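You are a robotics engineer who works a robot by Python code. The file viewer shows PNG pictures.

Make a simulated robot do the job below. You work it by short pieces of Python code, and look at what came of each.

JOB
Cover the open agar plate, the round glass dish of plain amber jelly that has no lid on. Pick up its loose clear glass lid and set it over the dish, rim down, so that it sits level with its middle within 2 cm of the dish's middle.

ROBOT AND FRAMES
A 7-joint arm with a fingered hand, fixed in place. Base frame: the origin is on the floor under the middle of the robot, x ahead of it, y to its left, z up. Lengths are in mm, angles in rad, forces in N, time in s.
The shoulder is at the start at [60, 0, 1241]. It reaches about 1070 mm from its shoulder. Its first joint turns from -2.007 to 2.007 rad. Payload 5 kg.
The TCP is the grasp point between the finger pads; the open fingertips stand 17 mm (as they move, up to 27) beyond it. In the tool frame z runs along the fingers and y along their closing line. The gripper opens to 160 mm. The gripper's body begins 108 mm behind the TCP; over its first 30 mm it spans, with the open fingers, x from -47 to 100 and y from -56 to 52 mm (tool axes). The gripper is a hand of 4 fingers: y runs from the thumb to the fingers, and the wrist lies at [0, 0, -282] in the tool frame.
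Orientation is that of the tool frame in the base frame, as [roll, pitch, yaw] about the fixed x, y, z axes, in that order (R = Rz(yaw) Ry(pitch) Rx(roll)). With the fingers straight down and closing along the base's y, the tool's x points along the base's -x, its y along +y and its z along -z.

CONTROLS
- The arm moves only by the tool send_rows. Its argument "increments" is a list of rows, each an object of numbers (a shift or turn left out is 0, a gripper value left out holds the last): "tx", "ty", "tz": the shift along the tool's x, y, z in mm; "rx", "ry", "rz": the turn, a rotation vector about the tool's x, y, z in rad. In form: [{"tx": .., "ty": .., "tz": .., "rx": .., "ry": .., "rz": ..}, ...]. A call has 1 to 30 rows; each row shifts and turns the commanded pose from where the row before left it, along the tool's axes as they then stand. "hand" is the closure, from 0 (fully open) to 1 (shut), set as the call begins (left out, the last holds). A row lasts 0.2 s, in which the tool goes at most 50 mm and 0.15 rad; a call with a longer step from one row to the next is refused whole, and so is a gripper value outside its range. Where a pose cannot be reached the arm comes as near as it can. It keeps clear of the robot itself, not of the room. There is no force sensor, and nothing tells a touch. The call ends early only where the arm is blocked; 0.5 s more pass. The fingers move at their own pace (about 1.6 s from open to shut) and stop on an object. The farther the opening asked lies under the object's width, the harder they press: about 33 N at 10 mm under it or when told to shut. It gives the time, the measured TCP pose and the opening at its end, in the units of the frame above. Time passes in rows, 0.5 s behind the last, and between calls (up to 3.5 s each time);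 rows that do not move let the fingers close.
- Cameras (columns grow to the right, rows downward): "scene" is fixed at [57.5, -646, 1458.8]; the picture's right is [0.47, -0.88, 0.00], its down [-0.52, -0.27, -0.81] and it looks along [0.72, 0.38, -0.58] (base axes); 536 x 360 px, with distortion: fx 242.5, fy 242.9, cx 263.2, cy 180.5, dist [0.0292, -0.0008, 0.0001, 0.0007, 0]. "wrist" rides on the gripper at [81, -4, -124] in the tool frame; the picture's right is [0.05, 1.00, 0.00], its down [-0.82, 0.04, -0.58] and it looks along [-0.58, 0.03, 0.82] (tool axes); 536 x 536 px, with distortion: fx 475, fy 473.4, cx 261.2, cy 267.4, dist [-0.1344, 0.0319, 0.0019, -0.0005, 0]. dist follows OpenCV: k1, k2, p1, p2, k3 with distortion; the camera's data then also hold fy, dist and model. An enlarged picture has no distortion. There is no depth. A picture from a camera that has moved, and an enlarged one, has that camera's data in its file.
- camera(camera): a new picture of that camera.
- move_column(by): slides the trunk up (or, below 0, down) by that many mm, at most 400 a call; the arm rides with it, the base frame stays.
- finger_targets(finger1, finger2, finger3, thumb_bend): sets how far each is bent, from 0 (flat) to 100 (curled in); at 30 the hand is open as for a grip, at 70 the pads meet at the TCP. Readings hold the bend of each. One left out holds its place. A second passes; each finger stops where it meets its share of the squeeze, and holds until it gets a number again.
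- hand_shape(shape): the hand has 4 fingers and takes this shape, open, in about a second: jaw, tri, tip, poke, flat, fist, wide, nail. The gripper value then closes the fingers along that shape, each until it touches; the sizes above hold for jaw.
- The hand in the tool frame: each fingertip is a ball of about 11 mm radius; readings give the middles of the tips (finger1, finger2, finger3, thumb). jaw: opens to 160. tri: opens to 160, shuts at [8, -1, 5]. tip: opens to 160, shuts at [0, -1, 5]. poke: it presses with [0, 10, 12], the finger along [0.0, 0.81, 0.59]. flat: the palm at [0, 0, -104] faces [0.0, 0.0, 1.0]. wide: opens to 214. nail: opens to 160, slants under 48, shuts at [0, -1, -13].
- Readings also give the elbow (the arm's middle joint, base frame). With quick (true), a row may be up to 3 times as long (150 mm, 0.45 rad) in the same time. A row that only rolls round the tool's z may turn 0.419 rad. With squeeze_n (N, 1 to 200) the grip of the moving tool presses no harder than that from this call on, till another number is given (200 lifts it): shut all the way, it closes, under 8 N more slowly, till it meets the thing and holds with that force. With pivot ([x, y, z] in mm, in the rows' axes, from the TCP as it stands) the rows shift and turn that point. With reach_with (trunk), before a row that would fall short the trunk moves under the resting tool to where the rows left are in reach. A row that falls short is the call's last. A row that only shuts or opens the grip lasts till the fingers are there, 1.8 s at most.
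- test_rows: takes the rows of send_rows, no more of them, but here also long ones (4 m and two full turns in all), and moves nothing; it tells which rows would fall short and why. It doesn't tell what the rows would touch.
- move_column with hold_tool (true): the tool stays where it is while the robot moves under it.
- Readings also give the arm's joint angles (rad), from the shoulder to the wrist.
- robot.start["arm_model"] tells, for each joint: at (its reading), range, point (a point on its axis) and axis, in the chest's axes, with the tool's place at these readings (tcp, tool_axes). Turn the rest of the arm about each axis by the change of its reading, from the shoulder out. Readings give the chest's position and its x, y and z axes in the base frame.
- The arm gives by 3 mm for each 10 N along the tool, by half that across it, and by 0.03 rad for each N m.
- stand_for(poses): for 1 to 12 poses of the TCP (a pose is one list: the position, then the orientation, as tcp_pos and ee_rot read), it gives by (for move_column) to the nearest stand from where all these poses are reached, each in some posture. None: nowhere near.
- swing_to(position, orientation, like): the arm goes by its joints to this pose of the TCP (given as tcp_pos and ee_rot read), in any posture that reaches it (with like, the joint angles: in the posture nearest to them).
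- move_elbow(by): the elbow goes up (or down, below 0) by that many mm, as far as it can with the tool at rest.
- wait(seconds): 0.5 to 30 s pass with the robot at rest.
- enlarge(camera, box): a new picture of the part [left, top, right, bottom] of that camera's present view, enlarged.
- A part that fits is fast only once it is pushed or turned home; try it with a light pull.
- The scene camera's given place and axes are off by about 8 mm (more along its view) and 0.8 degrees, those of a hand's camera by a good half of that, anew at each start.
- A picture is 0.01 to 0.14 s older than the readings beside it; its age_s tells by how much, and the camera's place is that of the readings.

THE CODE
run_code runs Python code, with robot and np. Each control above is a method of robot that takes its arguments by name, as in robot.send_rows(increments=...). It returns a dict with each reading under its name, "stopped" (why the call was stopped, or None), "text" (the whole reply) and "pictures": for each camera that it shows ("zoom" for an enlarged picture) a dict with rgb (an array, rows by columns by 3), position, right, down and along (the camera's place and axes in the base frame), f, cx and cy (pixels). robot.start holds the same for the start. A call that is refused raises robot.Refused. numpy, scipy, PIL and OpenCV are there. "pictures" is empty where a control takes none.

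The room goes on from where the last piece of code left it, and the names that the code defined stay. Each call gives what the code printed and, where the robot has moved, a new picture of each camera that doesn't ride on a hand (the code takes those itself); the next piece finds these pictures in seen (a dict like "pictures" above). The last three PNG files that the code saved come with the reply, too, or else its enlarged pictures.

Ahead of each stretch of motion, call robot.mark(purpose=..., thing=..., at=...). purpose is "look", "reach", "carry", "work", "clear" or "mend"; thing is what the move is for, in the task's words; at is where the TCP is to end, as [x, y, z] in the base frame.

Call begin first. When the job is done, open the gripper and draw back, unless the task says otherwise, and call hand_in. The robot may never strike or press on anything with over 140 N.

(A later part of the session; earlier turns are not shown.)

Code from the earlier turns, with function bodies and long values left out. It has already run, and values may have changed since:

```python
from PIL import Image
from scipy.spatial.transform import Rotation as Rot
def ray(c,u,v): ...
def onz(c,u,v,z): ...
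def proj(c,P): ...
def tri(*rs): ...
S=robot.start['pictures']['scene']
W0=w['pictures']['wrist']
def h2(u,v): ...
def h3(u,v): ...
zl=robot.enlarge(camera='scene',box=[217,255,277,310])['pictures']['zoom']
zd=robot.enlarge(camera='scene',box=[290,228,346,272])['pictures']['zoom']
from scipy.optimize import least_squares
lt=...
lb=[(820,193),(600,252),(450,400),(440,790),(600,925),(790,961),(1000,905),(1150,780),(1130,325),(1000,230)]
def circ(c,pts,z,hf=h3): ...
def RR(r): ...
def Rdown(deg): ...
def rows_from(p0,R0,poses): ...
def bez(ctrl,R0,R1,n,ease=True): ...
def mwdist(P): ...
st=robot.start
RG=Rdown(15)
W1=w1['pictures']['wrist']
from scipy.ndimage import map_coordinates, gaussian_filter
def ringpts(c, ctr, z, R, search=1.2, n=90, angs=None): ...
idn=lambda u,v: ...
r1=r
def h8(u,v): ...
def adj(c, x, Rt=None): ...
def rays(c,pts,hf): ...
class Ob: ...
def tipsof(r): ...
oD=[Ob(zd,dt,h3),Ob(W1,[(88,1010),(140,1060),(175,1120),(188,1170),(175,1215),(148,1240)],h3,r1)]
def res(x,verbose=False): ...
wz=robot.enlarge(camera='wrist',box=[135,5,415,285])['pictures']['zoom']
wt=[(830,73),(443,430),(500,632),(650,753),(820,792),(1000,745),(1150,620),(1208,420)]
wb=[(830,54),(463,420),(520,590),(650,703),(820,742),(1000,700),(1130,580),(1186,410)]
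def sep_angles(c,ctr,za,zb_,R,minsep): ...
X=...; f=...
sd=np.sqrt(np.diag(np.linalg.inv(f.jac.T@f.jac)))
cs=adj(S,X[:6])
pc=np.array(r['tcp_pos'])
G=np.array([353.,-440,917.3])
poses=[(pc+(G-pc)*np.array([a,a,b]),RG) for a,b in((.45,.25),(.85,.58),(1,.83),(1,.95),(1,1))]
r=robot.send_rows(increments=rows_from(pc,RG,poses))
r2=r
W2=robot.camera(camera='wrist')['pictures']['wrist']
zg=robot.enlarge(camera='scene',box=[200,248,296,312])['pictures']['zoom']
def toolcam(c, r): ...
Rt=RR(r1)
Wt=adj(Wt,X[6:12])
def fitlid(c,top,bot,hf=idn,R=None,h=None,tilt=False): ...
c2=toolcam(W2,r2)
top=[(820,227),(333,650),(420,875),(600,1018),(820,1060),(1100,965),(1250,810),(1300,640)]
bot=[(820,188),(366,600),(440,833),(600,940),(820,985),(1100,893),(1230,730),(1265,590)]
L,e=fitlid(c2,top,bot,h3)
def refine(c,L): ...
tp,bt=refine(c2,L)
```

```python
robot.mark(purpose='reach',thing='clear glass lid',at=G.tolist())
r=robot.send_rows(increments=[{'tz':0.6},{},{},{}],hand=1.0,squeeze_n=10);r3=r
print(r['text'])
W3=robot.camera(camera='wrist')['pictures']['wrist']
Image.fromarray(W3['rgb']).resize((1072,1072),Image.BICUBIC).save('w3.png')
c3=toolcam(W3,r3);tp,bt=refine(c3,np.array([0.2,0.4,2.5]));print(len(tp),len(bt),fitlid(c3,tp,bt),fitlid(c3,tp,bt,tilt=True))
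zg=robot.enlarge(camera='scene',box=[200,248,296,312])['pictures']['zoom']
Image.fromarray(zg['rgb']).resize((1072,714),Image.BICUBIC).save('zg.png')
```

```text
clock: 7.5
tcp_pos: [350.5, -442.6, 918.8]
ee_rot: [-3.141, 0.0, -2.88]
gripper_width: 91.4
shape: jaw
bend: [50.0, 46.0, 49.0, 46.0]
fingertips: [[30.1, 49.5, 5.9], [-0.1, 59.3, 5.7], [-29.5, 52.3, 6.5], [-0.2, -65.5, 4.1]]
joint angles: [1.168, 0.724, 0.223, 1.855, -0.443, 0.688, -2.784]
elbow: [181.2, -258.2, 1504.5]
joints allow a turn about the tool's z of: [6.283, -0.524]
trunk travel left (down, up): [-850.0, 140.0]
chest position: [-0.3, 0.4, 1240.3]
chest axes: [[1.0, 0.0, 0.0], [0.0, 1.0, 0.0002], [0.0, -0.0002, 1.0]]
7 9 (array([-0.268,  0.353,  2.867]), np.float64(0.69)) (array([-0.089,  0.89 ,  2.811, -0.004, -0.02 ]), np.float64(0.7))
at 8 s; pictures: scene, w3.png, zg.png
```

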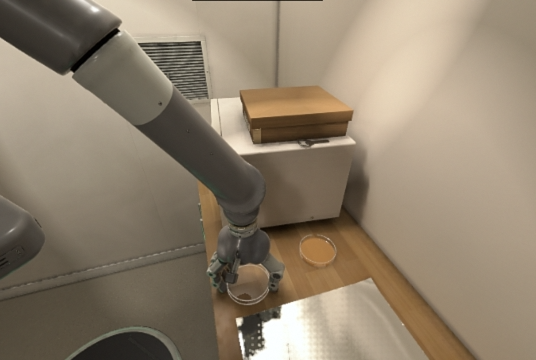

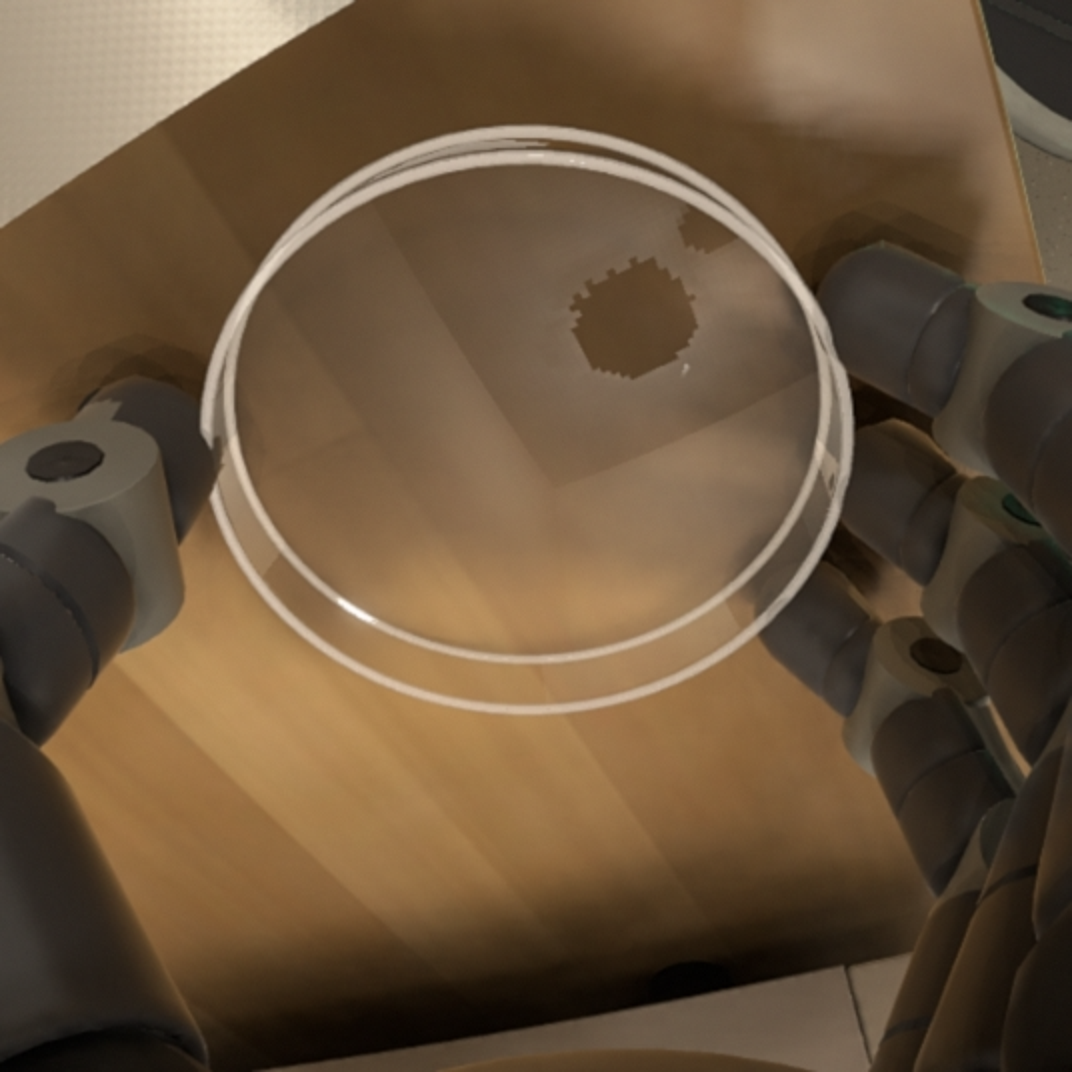

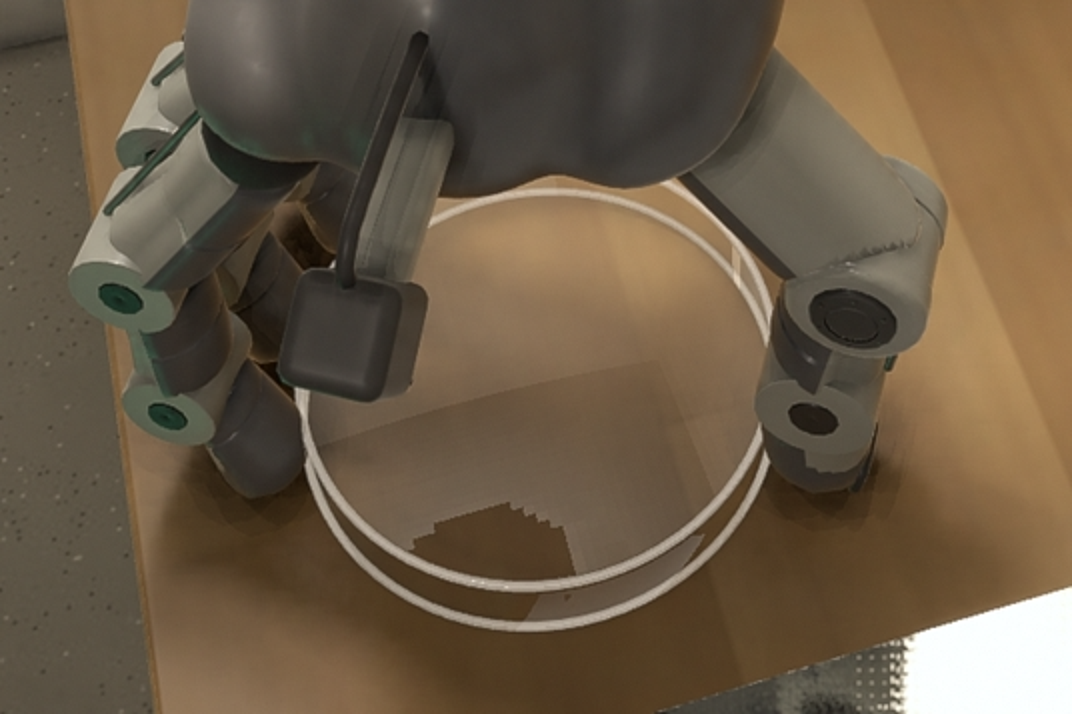

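```python
tp,bt=refine(c3,np.array([-0.3,-2.5,2.6]));L3,e=fitlid(c3,tp,bt);print(len(tp),len(bt),L3,e,fitlid(c3,tp,bt,tilt=True))
robot.mark(purpose='carry',thing='clear glass lid',at=[352,-441,947])
r=robot.send_rows(increments=[{'tz':-6},{'tz':-11},{'tz':-13}]);r4=r
print(r['text'])
W4=robot.camera(camera='wrist')['pictures']['wrist']
Image.fromarray(W4['rgb']).resize((1072,1072),Image.BICUBIC).save('w4.png')
c4=toolcam(W4,r4);tp,bt=refine(c4,L3);print(len(tp),len(bt))
if len(tp)>5: print(fitlid(c4,tp,bt),fitlid(c4,tp,bt,tilt=True))
```

```text
35 32 [-0.901 -2.552  3.22 ] 0.79 (array([-0.868, -2.489,  3.426, -0.005, -0.002]), np.float64(0.73))
clock: 8.8
tcp_pos: [351.5, -442.7, 947.7]
ee_rot: [-3.139, 0.0, -2.88]
gripper_width: 90.9
shape: jaw
bend: [49.0, 46.0, 51.0, 45.0]
fingertips: [[29.5, 51.7, 6.6], [-0.1, 59.3, 5.7], [-29.5, 49.7, 6.5], [-0.5, -64.7, 3.9]]
joint angles: [1.182, 0.665, 0.241, 1.862, -0.442, 0.744, -2.813]
elbow: [169.9, -244.2, 1520.4]
joints allow a turn about the tool's z of: [6.283, -0.524]
trunk travel left (down, up): [-850.0, 140.0]
chest position: [-0.3, 0.3, 1240.3]
chest axes: [[1.0, 0.0, -0.0001], [0.0, 1.0, 0.0003], [0.0001, -0.0003, 1.0]]
12 16
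(array([-0.62 , -2.901,  2.688]), np.float64(0.92)) (array([-0.401, -1.215,  0.687,  0.026, -0.064]), np.float64(1.04))
at 9 s; pictures: scene, w4.png
```

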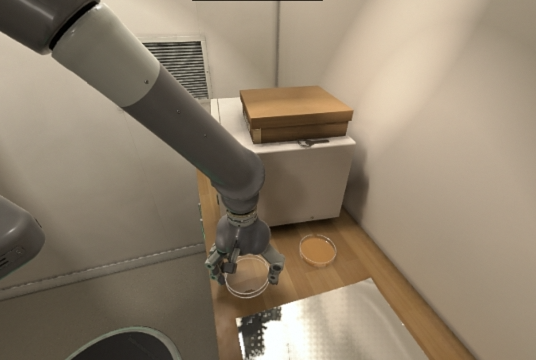

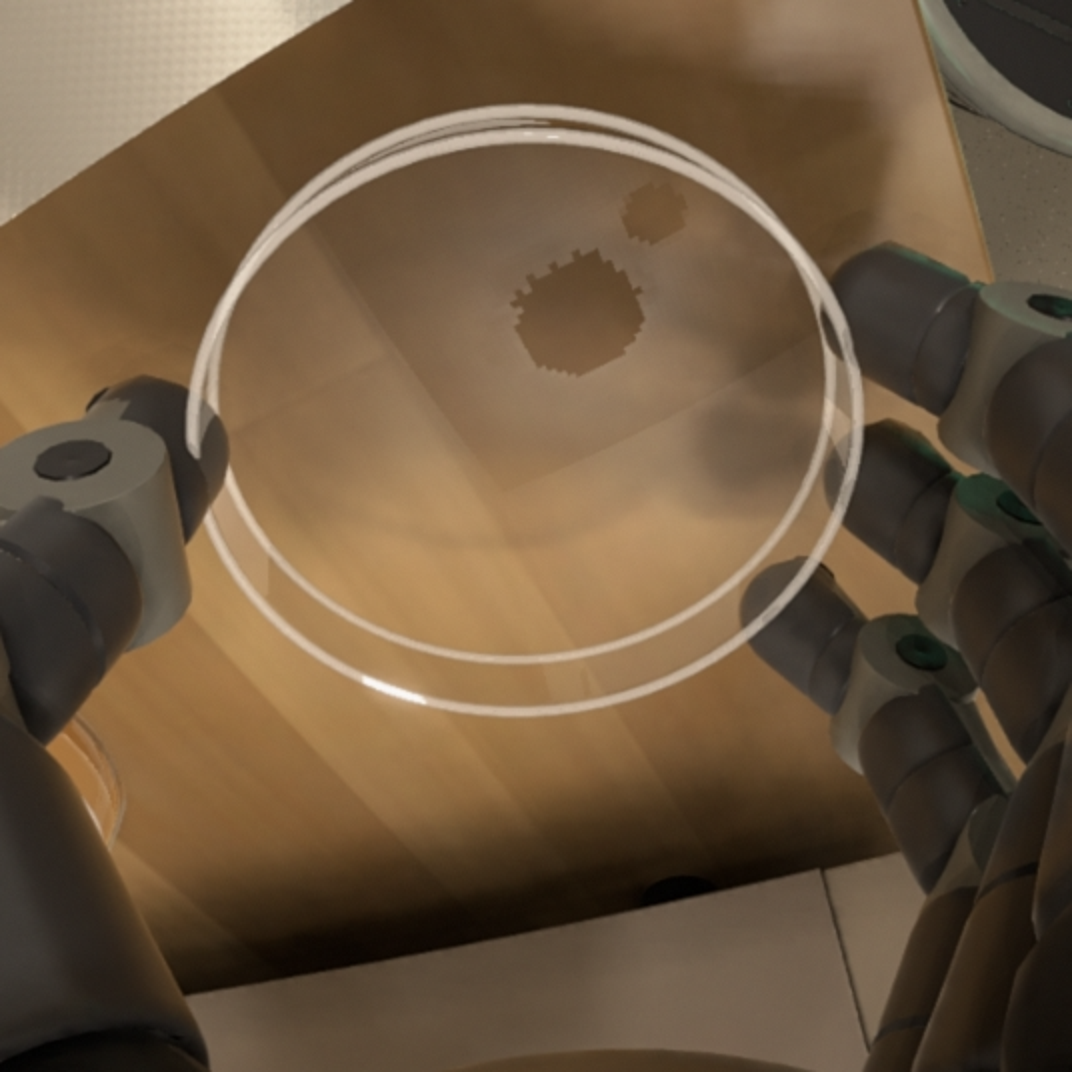

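```python
def ringpts3(c,C,n,R,search,angs):
    img=c['rgb'].astype(float)[:,:,2];e1=np.cross([0,1,0],n);e1/=np.linalg.norm(e1);e2=np.cross(n,e1);out=[]
    for a in angs:
        rs=np.linspace(R-search,R+search,41)
        uv=proj(c,C+rs[:,None]*(np.cos(a)*e1+np.sin(a)*e2))
        if uv.min()<1 or uv[:,0].max()>img.shape[1]-2 or uv[:,1].max()>img.shape[0]-2: continue
        v=map_coordinates(img,[uv[:,1],uv[:,0]],order=3);i=v.argmax()
        if 2<i<38 and v[i]-max(v[0],v[-1])>10:
            k=np.clip(v-(v[i]+max(v[0],v[-1]))/2,0,None);out.append((uv*k[:,None]).sum(0)/k.sum())
    return np.array(out)
def refine3(c,L,search=1.6):
    n=np.array([L[3],L[4],1]);n/=np.linalg.norm(n)
    a=sep_angles(c,L[:2],L[2],L[2]+14.4,X[15],3);b=sep_angles(c,L[:2],L[2]+14.4,L[2],X[15],3)
    tp=ringpts3(c,L[:3],n,X[15],search,a);bt=ringpts3(c,L[:3]+14.4*n,n,X[15],search,b)
    return fitlid(c,tp,bt,tilt=True),len(tp),len(bt)
top=[(530,135),(192,410),(260,605),(400,692),(520,712),(700,665),(800,580),(857,420)]
bot=[(530,110),(213,380),(280,565),(400,640),(520,660),(680,620),(780,535),(831,400)]
L4,e=fitlid(c4,top,bot,h2,tilt=True);print(L4,e)
print(refine3(c4,L4))
print('on bench',refine3(c3,np.r_[L3,0,0]),refine3(c2,np.r_[0.2,.4,3.1,0,0]))
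zg=robot.enlarge(camera='scene',box=[200,243,296,307])['pictures']['zoom']
Image.fromarray(zg['rgb']).resize((1608,1071),Image.BICUBIC).save('zg.png')
```

```text
[ 2.951 -2.268 -1.406  0.003 -0.045] 0.55
((array([ 2.701, -2.097, -0.961,  0.003, -0.052]), np.float64(0.15)), 28, 25)
on bench ((array([-1.168, -2.421,  3.468,  0.001, -0.003]), np.float64(0.29)), 32, 27) ((array([-0.107,  0.468,  3.231,  0.004, -0.003]), np.float64(0.34)), 32, 27)
at 9 s; pictures: zg.png
```

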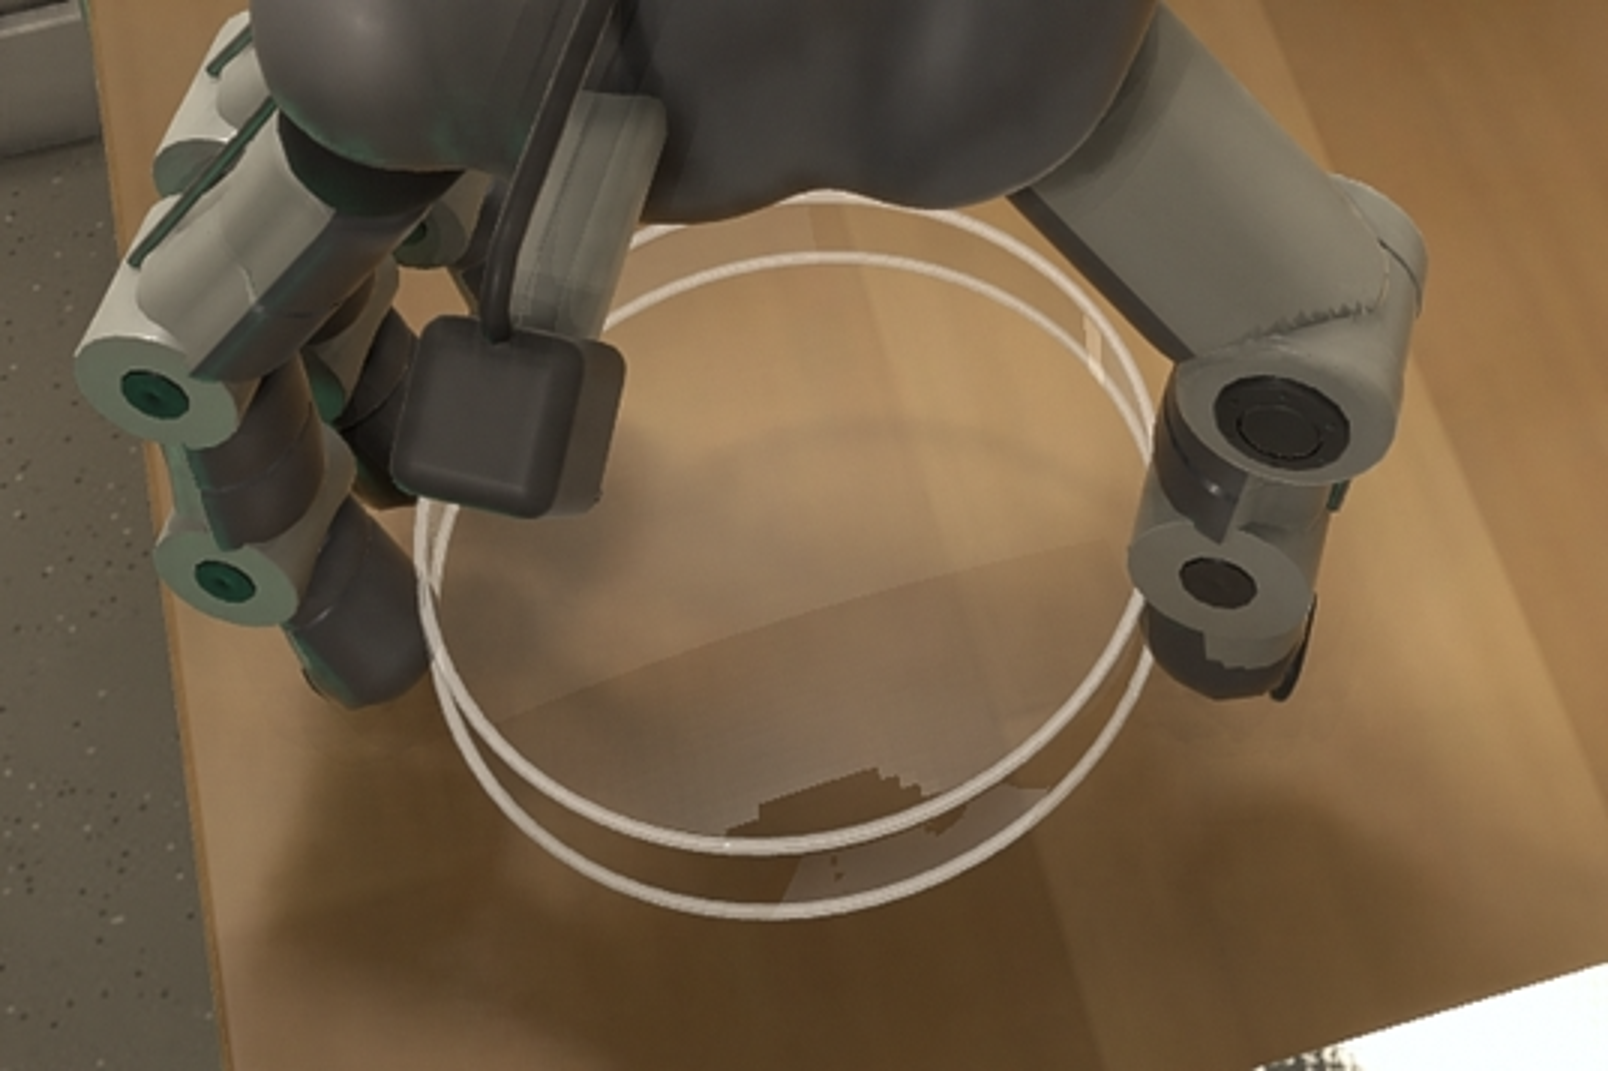

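```python
W4b=robot.camera(camera='wrist')['pictures']['wrist'];(L4,e),_,_=refine3(toolcam(W4b,r4),L4);print(L4,e)
def level(L):
    n=np.array([L[3],L[4],1]);n/=np.linalg.norm(n);ax=np.cross(n,[0,0,1]);return Rot.from_rotvec(ax/np.linalg.norm(ax)*np.arcsin(np.linalg.norm(ax))),n
Q,n=level(L4);RL=RG*Q
lidbot=L4[:3]+15.2*n
D=np.array([X[17],X[18],920.])
pc=np.array([351.8,-442.3,947.9])
H=D+[0,0,20]-RL.apply(lidbot);print(H)
path=bez([pc,pc+[10,-8,30],H+[-30,22,28],H],RG,RL,10)
rows=rows_from(pc,RG,path)
t=robot.test_rows(increments=rows+[{'tz':35}]);print(t['text'])
if 'every row' in t['text'] and e<0.5:
    robot.mark(purpose='carry',thing='clear glass lid',at=H.round(1).tolist())
    r=robot.send_rows(increments=rows);r5=r;print(r['text'])
    W5=robot.camera(camera='wrist')['pictures']['wrist']
    Image.fromarray(W5['rgb']).resize((1608,1608),Image.BICUBIC).save('w5.png')
    c5=toolcam(W5,r5);print(refine3(c5,L4))
    z5=robot.enlarge(camera='scene',box=[272,212,368,276])['pictures']['zoom']
    Image.fromarray(z5['rgb']).resize((1608,1071),Image.BICUBIC).save('z5.png')
```

```text
[ 2.732 -2.1   -0.966  0.002 -0.052] 0.17
[ 527.10343889 -560.11032536  954.34981437]
every row is in reach
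fingertips at the last pose, as now bent (base frame): [[484.0, -515.0, 915.0], [511.0, -500.0, 917.0], [542.0, -501.0, 916.0], [543.0, -620.0, 912.0]]
clock: 11.2
tcp_pos: [527.8, -558.0, 955.6]
ee_rot: [3.087, 0.005, -2.876]
gripper_width: 90.9
shape: jaw
bend: [49.0, 46.0, 50.0, 45.0]
fingertips: [[30.4, 51.8, 6.4], [-0.1, 59.3, 5.7], [-29.5, 49.7, 6.5], [-0.5, -64.7, 3.9]]
joint angles: [0.998, 1.152, 0.274, 0.862, -0.648, 1.422, -3.028]
elbow: [267.9, -303.2, 1361.8]
joints allow a turn about the tool's z of: [6.283, 0.0]
trunk travel left (down, up): [-850.0, 140.0]
chest position: [1.5, 0.5, 1237.5]
chest axes: [[1.0, 0.0, -0.0002], [0.0, 1.0, -0.0001], [0.0002, 0.0001, 1.0]]
((array([ 2.381, -2.035, -0.856,  0.01 , -0.054]), np.float64(0.74)), 29, 25)
at 11 s; pictures: scene, w5.png, z5.png
```

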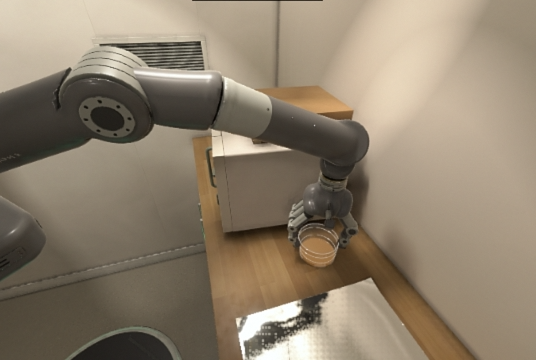

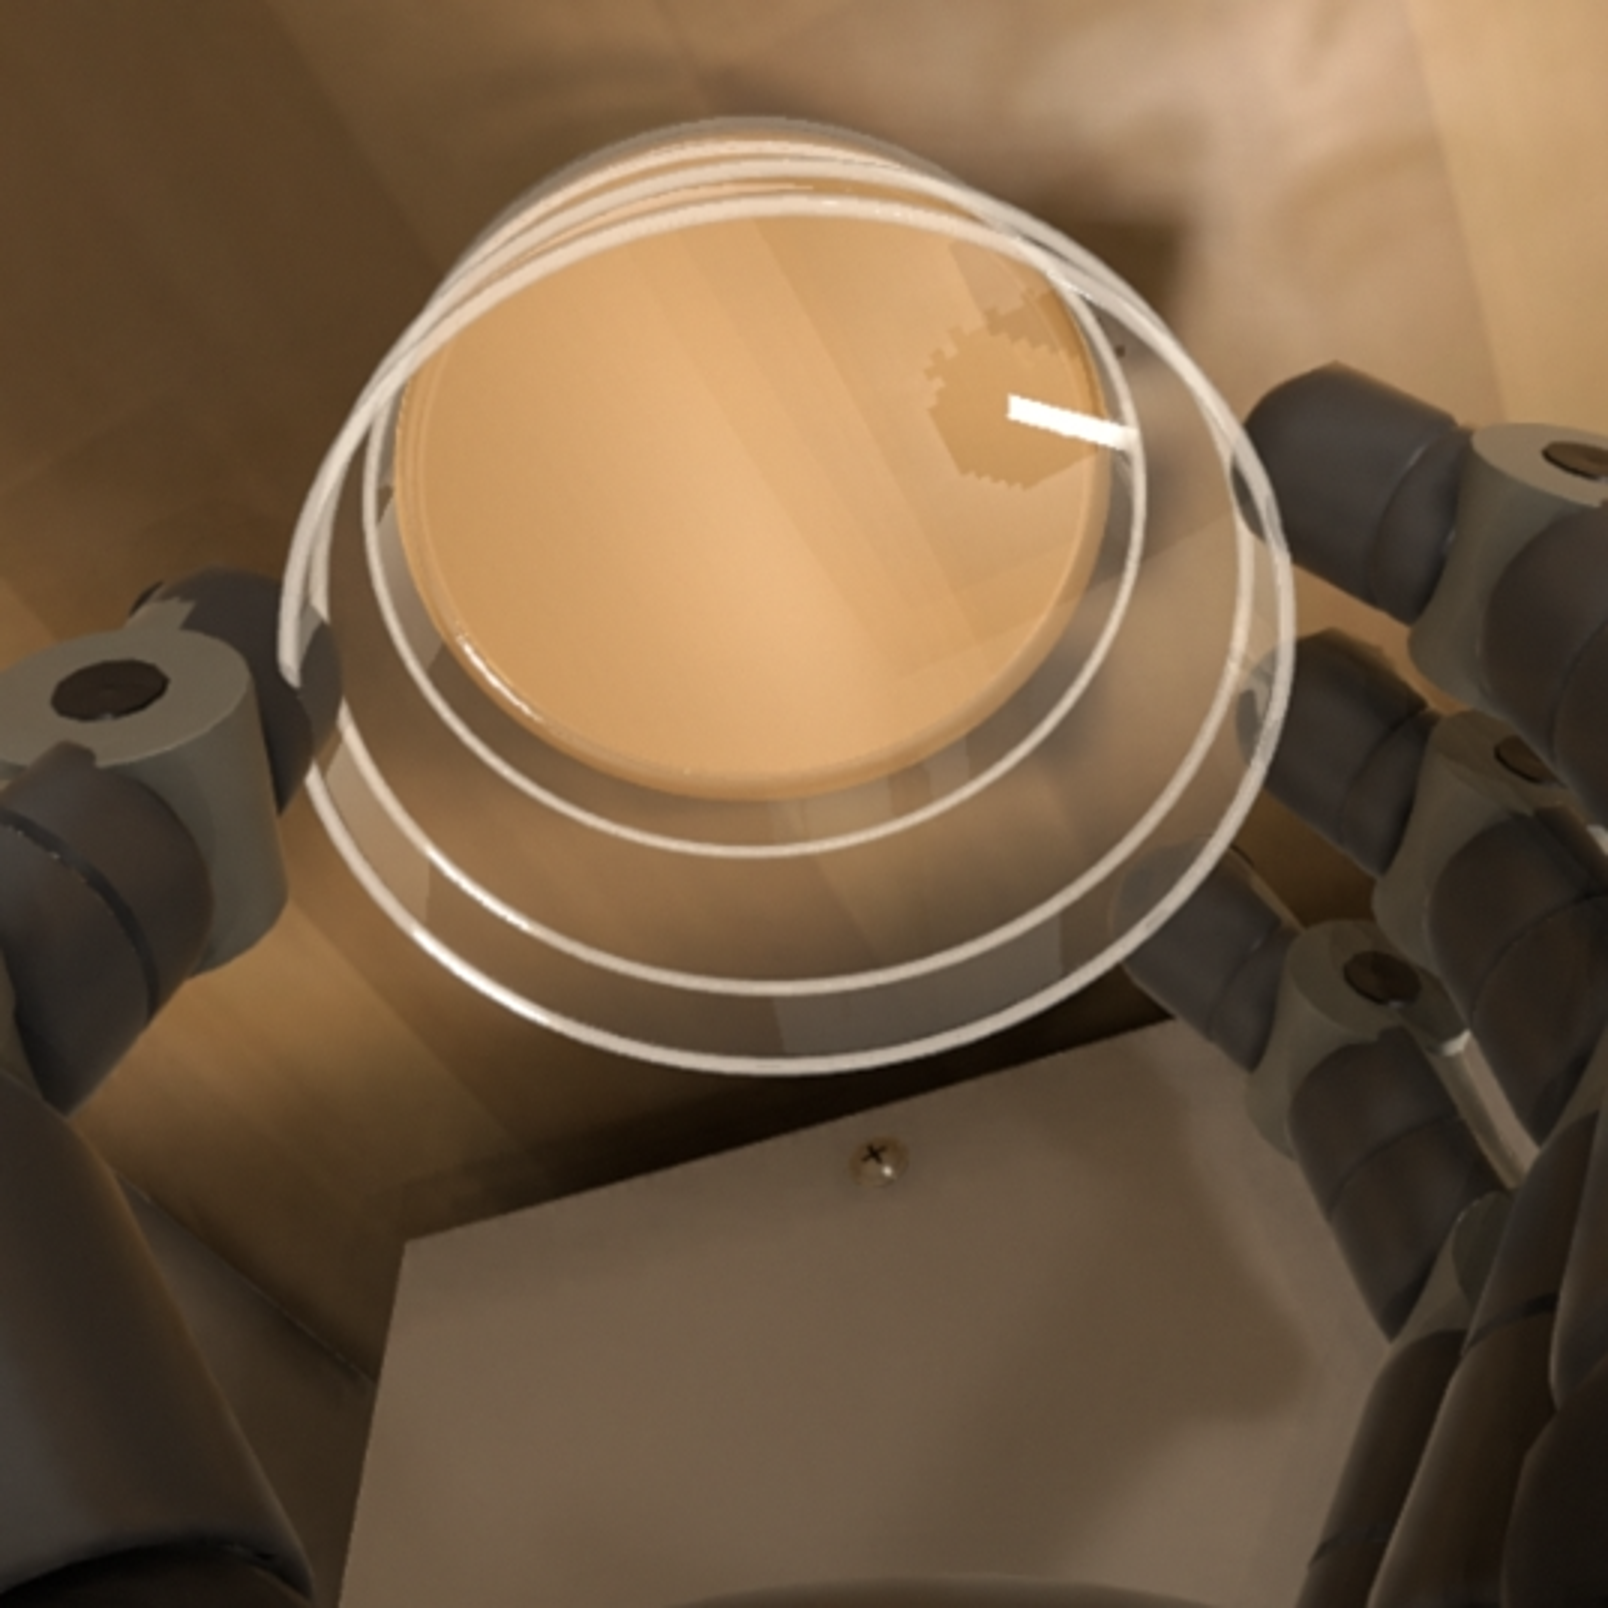

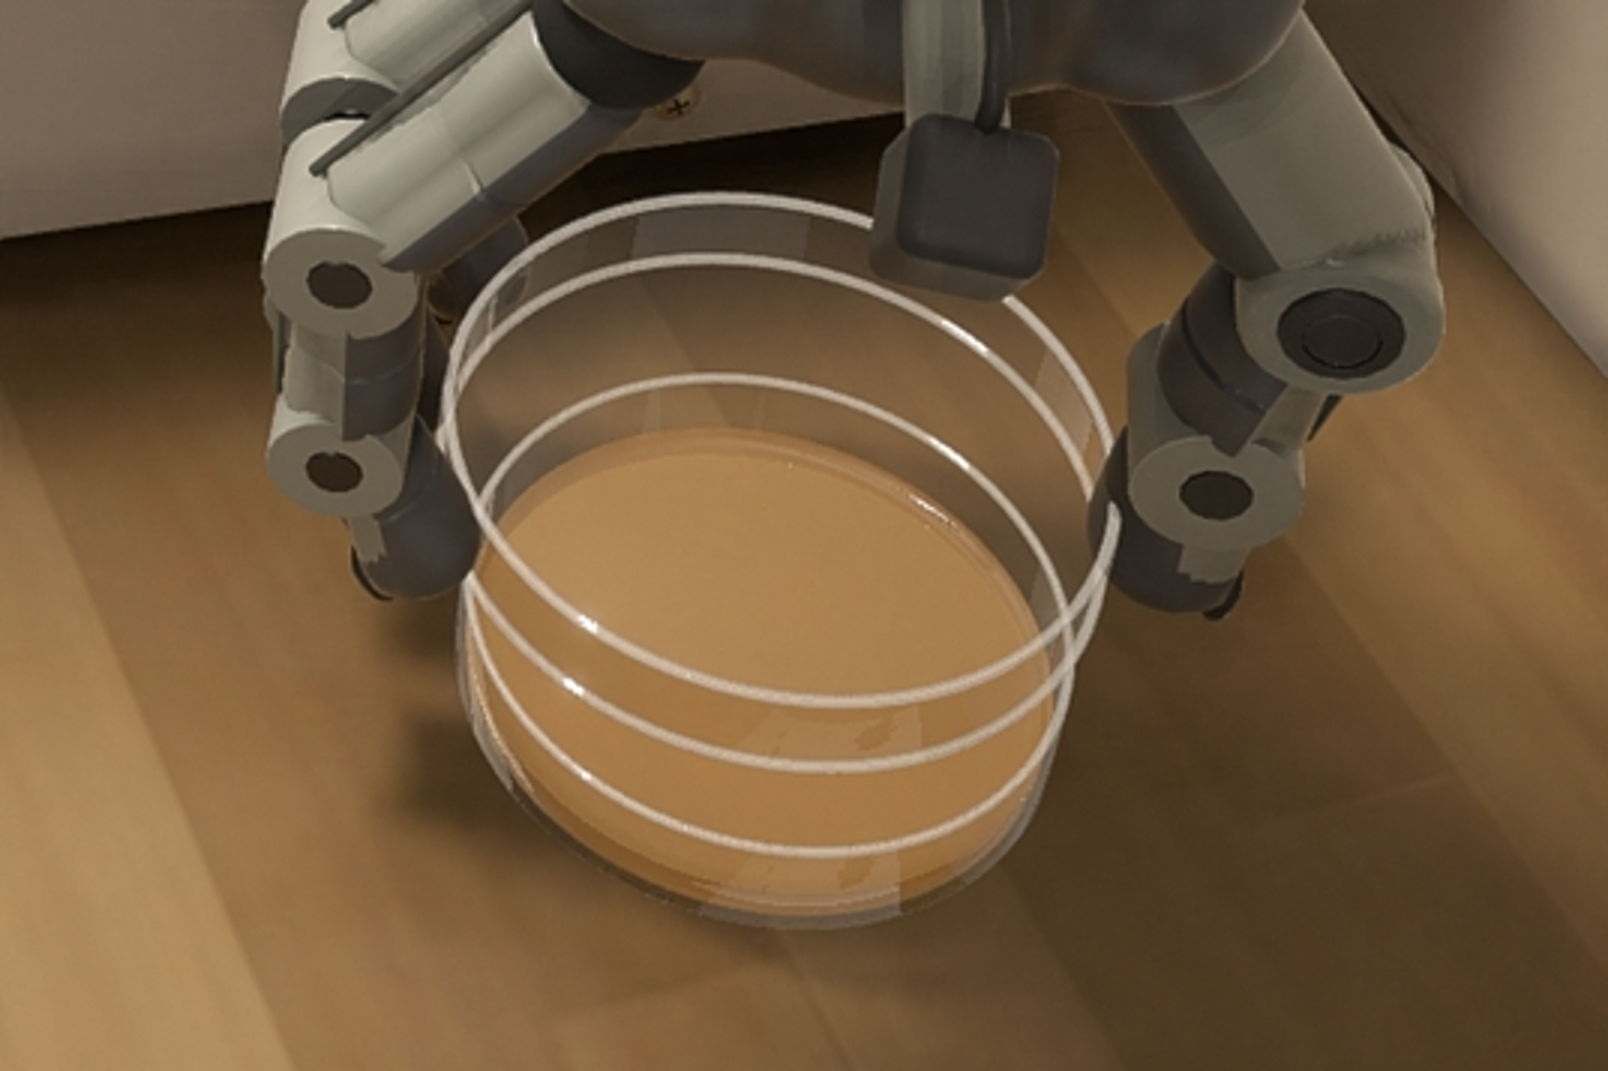

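```python
def tobase(c,p,Rt):
    d=dict(c);d['position']=Rt.apply(c['position'])+p
    for k in('right','down','along'):d[k]=Rt.apply(c[k])
    return d
R5=RR(r5);p5=np.array(r5['tcp_pos'])
cw=tobase(c5,p5,R5);cs=adj(z5,X[:6])
wD=[(369,490),(400,650),(500,768),(620,832),(760,852),(900,825),(1030,742),(1115,620),(1139,490),(1105,345),(760,147)]
sD=[(720,378),(560,418),(495,480),(500,680),(585,775),(690,831),(820,853),(950,826),(1040,755),(1060,600),(965,462),(850,400)]
sT=[(720,198),(560,236),(470,320),(480,510),(590,624),(700,680),(840,702),(980,675),(1070,615),(1090,400),(850,216)]
sB=[(720,259),(560,298),(573,685),(700,746),(830,767),(970,738),(1060,450),(985,350),(860,282)]
wT=[(800,204),(288,620),(422,936),(600,1040),(780,1067),(1000,1020),(1200,870),(1286,620)]
wB=[(800,165),(320,570),(440,861),(600,962),(780,989),(1000,937),(1160,805),(1245,590)]
def ringres(c,pts,C,n,R,hf=idn,dt=np.zeros(3)):
    d=rays(c,pts,hf);o=c['position']+dt;P=o+d*(((C-o)@n)/(d@n))[:,None];return np.linalg.norm(P-C,axis=1)-R
def relfit(cw,cs,wT,wB,wD,sT,sB,sD,hf,x0):
    def e(x):
        n=np.array([x[3],x[4],1]);n/=np.linalg.norm(n);up=np.array([0,0,1.]);o=[]
        for c,T,B,Dd,dt in((cw,wT,wB,wD,np.zeros(3)),(cs,sT,sB,sD,x[9:12])):
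            o+=[ringres(c,T,x[:3]+14.4*n,n,X[15],hf,dt),ringres(c,B,x[:3],n,X[15],hf,dt),ringres(c,Dd,x[5:8],up,x[8],hf,dt)]
        o.append(x[9:12]/20)
        return np.concatenate(o)
    f=least_squares(e,x0,loss='soft_l1',f_scale=0.3);return f.x,f.fun
Y,e=relfit(cw,cs,wT,wB,wD,sT,sB,sD,h3,np.r_[525,-562,941,0,0,525,-562,919,48.6,0,0,0])
print(Y.round(3),np.abs(e).max(),'dish - lid',(Y[5:8]-Y[:3]).round(2))
def auto(c,Y,dt):
    c=dict(c);c['position']=c['position']+dt
    n=np.array([Y[3],Y[4],1]);n/=np.linalg.norm(n);up=np.array([0,0,1.])
    rings=[(Y[:3]+14.4*n,n,X[15]),(Y[:3],n,X[15]),(Y[5:8],up,Y[8])];out=[]
    for i,(C,nn,R) in enumerate(rings):
        P=ringpts3(c,C,nn,R,1.6,np.linspace(0,2*np.pi,60,endpoint=False));ok=np.ones(len(P),bool)
        for j,(C2,n2,R2) in enumerate(rings):
            if j!=i: ok&=np.abs(ringres(c,P,C2,n2,R2))>3
        out.append(P[ok])
    return out
a=auto(cw,Y,np.zeros(3));b=auto(cs,Y,Y[9:12]);print([len(q) for q in a+b])
Y,e=relfit(cw,cs,*a,*b,idn,Y)
print(Y.round(3),e.std(),'dish - lid',(Y[5:8]-Y[:3]).round(2))
```

```text
[ 525.665 -560.804  942.122   -0.001   -0.001  525.081 -563.881  918.282   48.923   -2.402   -1.168    1.872] 1.806891391325287 dish - lid [ -0.58  -3.08 -23.84]
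[41, 34, 37, 41, 44, 51]
[ 525.832 -560.772  942.072    0.006   -0.002  524.569 -563.939  919.258   48.5      0.411   -0.839   -1.062] 0.16517755481791244 dish - lid [ -1.26  -3.17 -22.81]
at 11 s; pictures: none, as the robot has not moved
```

```python
def shift_rows(Rt,ds): 
    return [dict(zip(('tx','ty','tz'),map(float,Rt.inv().apply(d)))) for d in ds]
d=Y[5:8]-Y[:3]
robot.mark(purpose='carry',thing='clear glass lid',at=[526,-563,920])
r=robot.send_rows(increments=shift_rows(R5,[[d[0]*.6,d[1]*.6,-7],[d[0]*.4,d[1]*.4,-7],[0,0,-4]]));r6=r;print(r['text'])
W6=robot.camera(camera='wrist')['pictures']['wrist']
z6=robot.enlarge(camera='scene',box=[272,212,368,276])['pictures']['zoom']
Image.fromarray(W6['rgb']).resize((1608,1608),Image.BICUBIC).save('w6.png')
Image.fromarray(z6['rgb']).resize((1608,1071),Image.BICUBIC).save('z6.png')
pp=p5+[d[0],d[1],-18]
cw=tobase(toolcam(W6,r6),pp,R5);cs=adj(z6,X[:6])
Y6=Y.copy();Y6[:3]+=[d[0],d[1],-18]
for i in range(3):
    a=auto(cw,Y6,np.zeros(3));b=auto(cs,Y6,Y6[9:12]);print([len(q) for q in a+b])
    Y6,e=relfit(cw,cs,*a,*b,idn,Y6)
    print(Y6.round(3),e.std(),'dish - lid',(Y6[5:8]-Y6[:3]).round(2))
```

```text
clock: 12.1
tcp_pos: [526.0, -563.0, 937.1]
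ee_rot: [3.089, 0.005, -2.875]
gripper_width: 90.9
shape: jaw
bend: [49.0, 46.0, 50.0, 45.0]
fingertips: [[30.4, 51.8, 6.4], [-0.1, 59.3, 5.7], [-29.5, 49.7, 6.5], [-0.5, -64.7, 3.9]]
joint angles: [1.0, 1.187, 0.272, 0.843, -0.644, 1.401, -3.028]
elbow: [272.6, -308.1, 1346.6]
joints allow a turn about the tool's z of: [6.283, 0.0]
trunk travel left (down, up): [-850.0, 140.0]
chest position: [0.3, 1.1, 1237.1]
chest axes: [[1.0, 0.0, -0.0002], [0.0, 1.0, 0.0004], [0.0002, -0.0004, 1.0]]
[37, 38, 13, 14, 7, 30]
[ 524.334 -563.915  924.051   -0.001   -0.001  525.8   -561.813  918.749   49.092   -3.085    0.443    4.087] 0.21251344114502135 dish - lid [ 1.47  2.1  -5.3 ]
[37, 35, 46, 41, 30, 31]
[ 524.602 -563.978  924.007    0.006   -0.005  525.008 -562.118  920.33    48.54     0.039    0.9      0.899] 0.15159725461340964 dish - lid [ 0.41  1.86 -3.68]
[37, 38, 45, 39, 33, 32]
[ 524.423 -564.068  924.162    0.006   -0.006  525.048 -562.114  920.244   48.571   -0.018    0.845    0.949] 0.17045525269288908 dish - lid [ 0.62  1.95 -3.92]
at 12 s; pictures: scene, w6.png, z6.png
```

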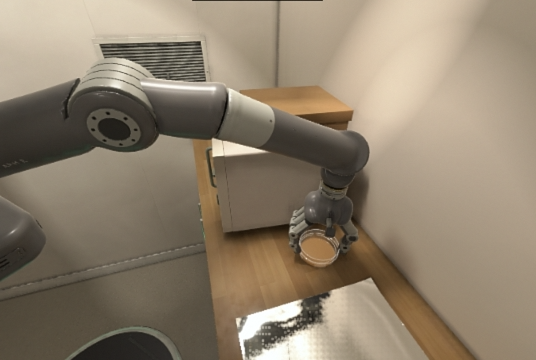

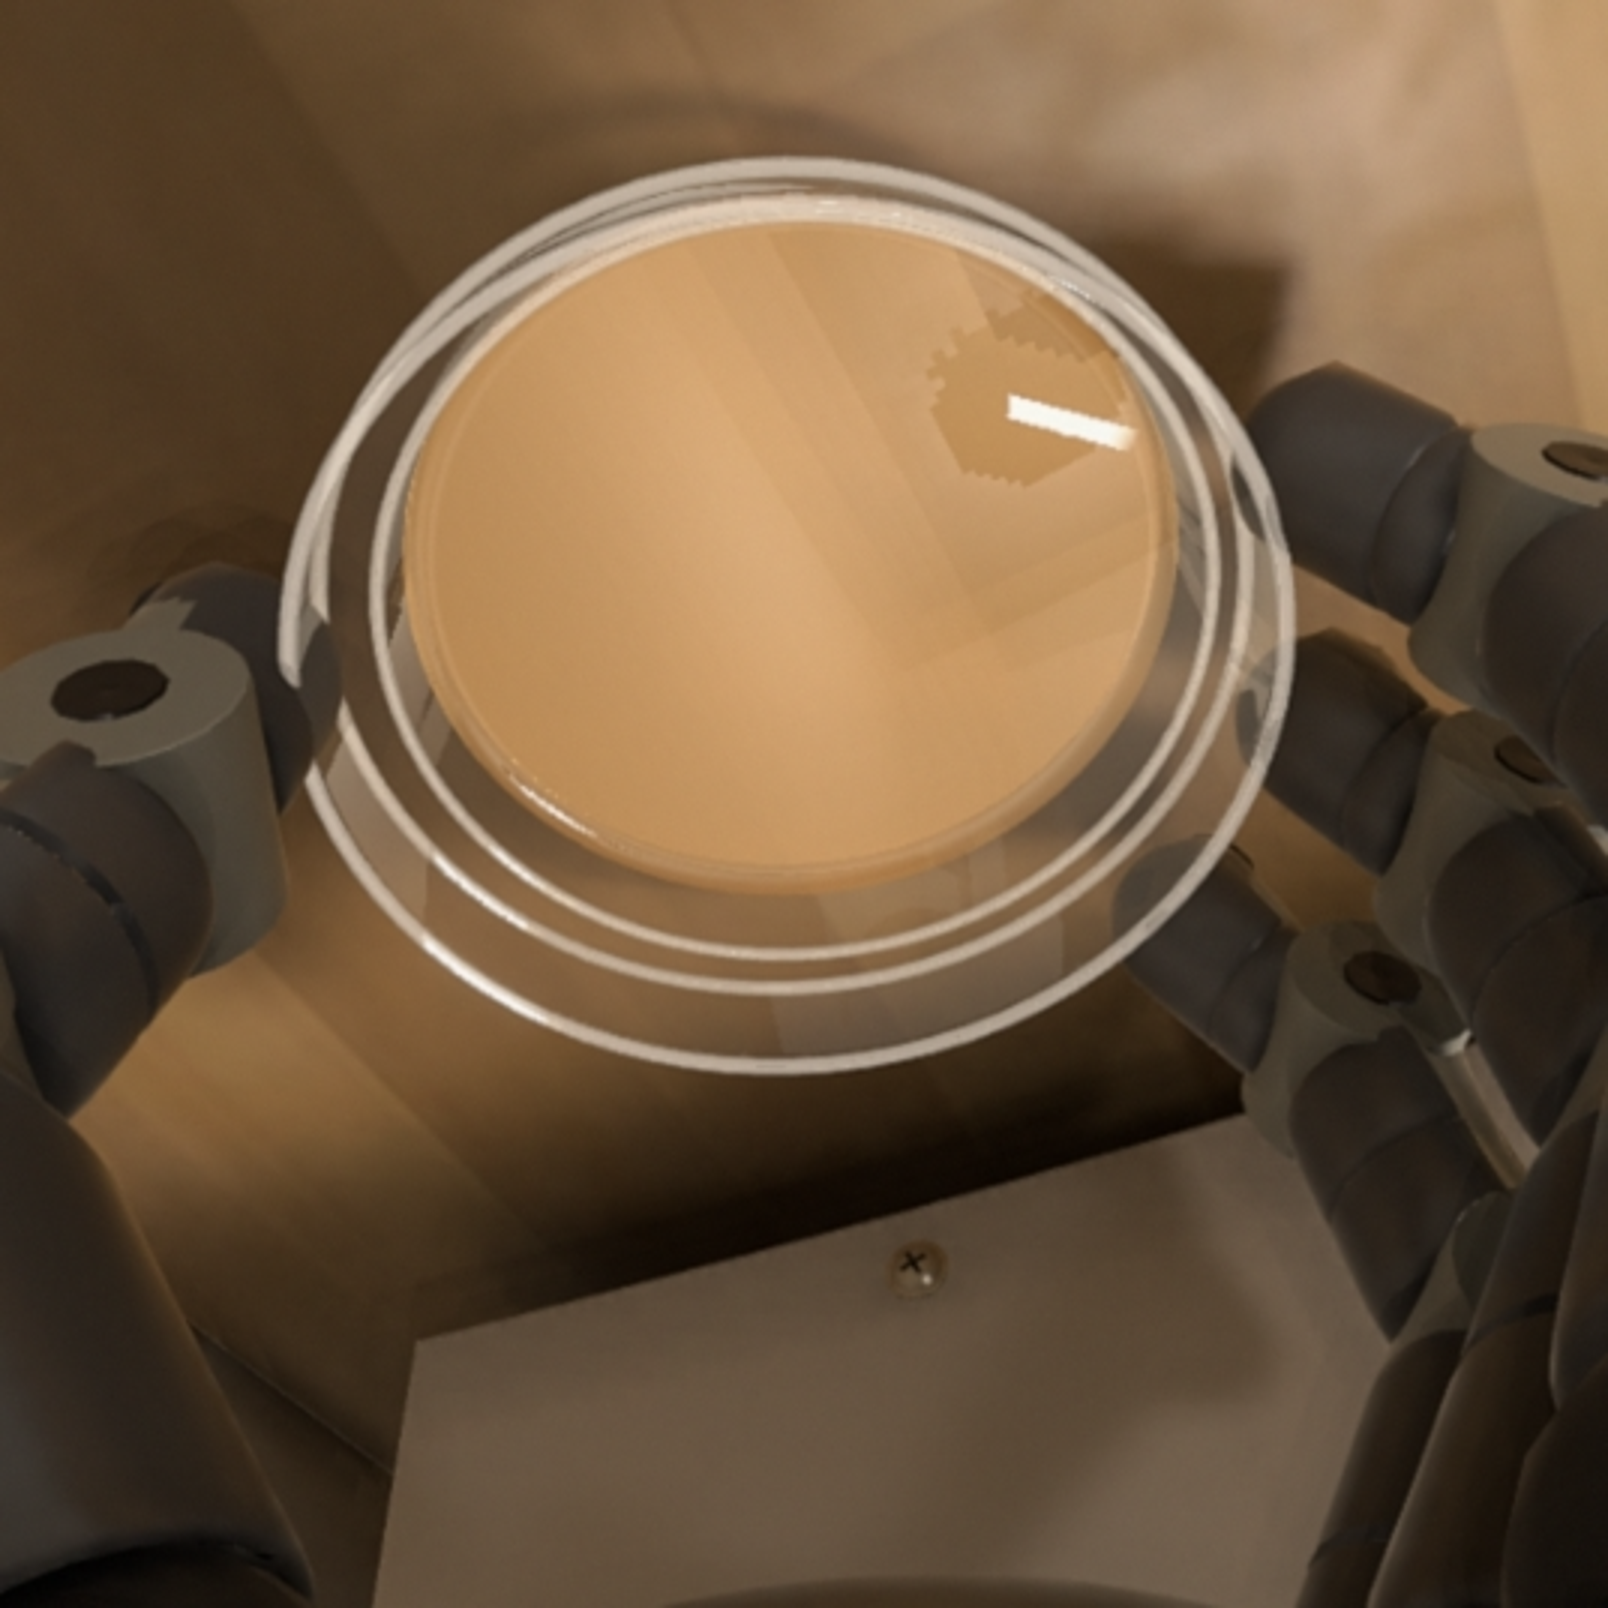

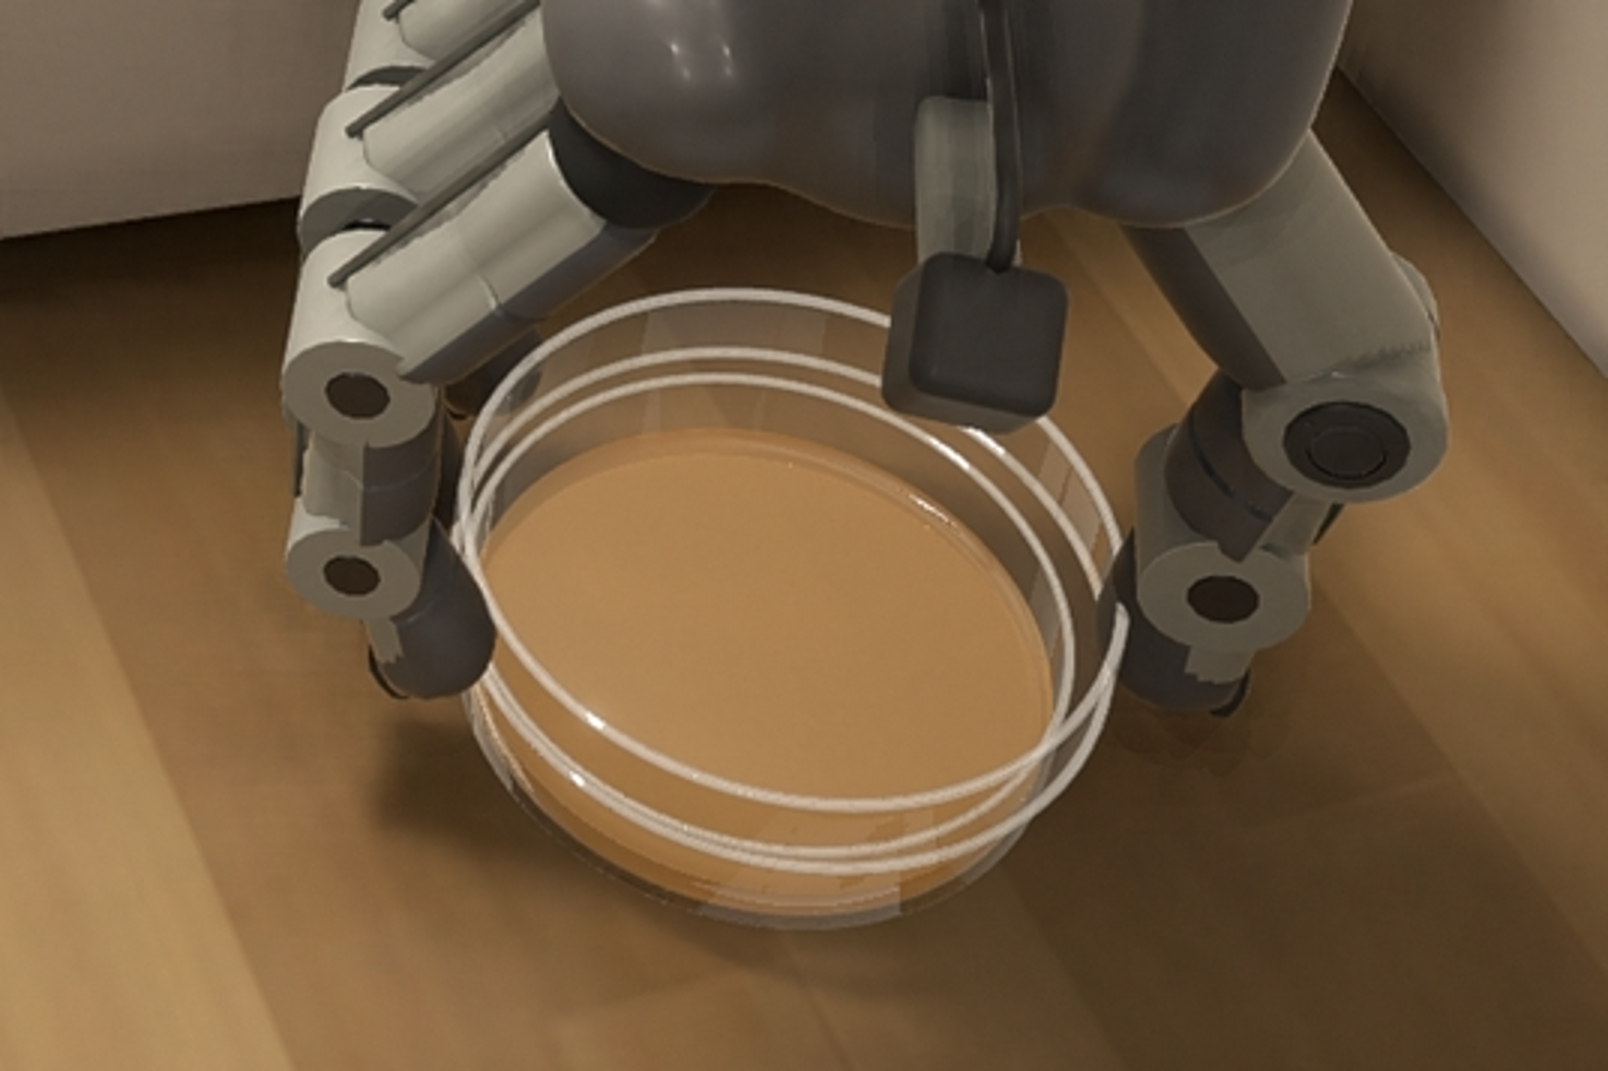

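```python
robot.mark(purpose='carry',thing='clear glass lid',at=[526.5,-561.3,921])
r=robot.send_rows(increments=shift_rows(R5,[[0.5,1.7,-1],[0,0,-3],[0,0,-4.5],[0,0,-4.5],[0,0,-2.7]]));r7=r;print(r['text'])
W7=robot.camera(camera='wrist')['pictures']['wrist']
z7=robot.enlarge(camera='scene',box=[272,212,368,276])['pictures']['zoom']
Image.fromarray(W7['rgb']).resize((1608,1608),Image.BICUBIC).save('w7.png')
Image.fromarray(z7['rgb']).resize((1608,1071),Image.BICUBIC).save('z7.png')
```

```text
clock: 13.3
tcp_pos: [525.5, -561.6, 920.3]
ee_rot: [3.086, 0.007, -2.876]
gripper_width: 90.9
shape: jaw
bend: [49.0, 46.0, 50.0, 45.0]
fingertips: [[30.4, 51.8, 6.4], [-0.1, 59.3, 5.7], [-29.5, 49.7, 6.5], [-0.5, -64.7, 3.9]]
joint angles: [1.0, 1.204, 0.272, 0.85, -0.639, 1.37, -3.012]
elbow: [270.9, -309.2, 1343.2]
joints allow a turn about the tool's z of: [6.283, 0.0]
trunk travel left (down, up): [-850.0, 140.0]
chest position: [0.3, 1.3, 1237.1]
chest axes: [[1.0, 0.0, -0.0002], [0.0, 1.0, 0.0002], [0.0002, -0.0002, 1.0]]
at 13 s; pictures: scene, w7.png, z7.png
```

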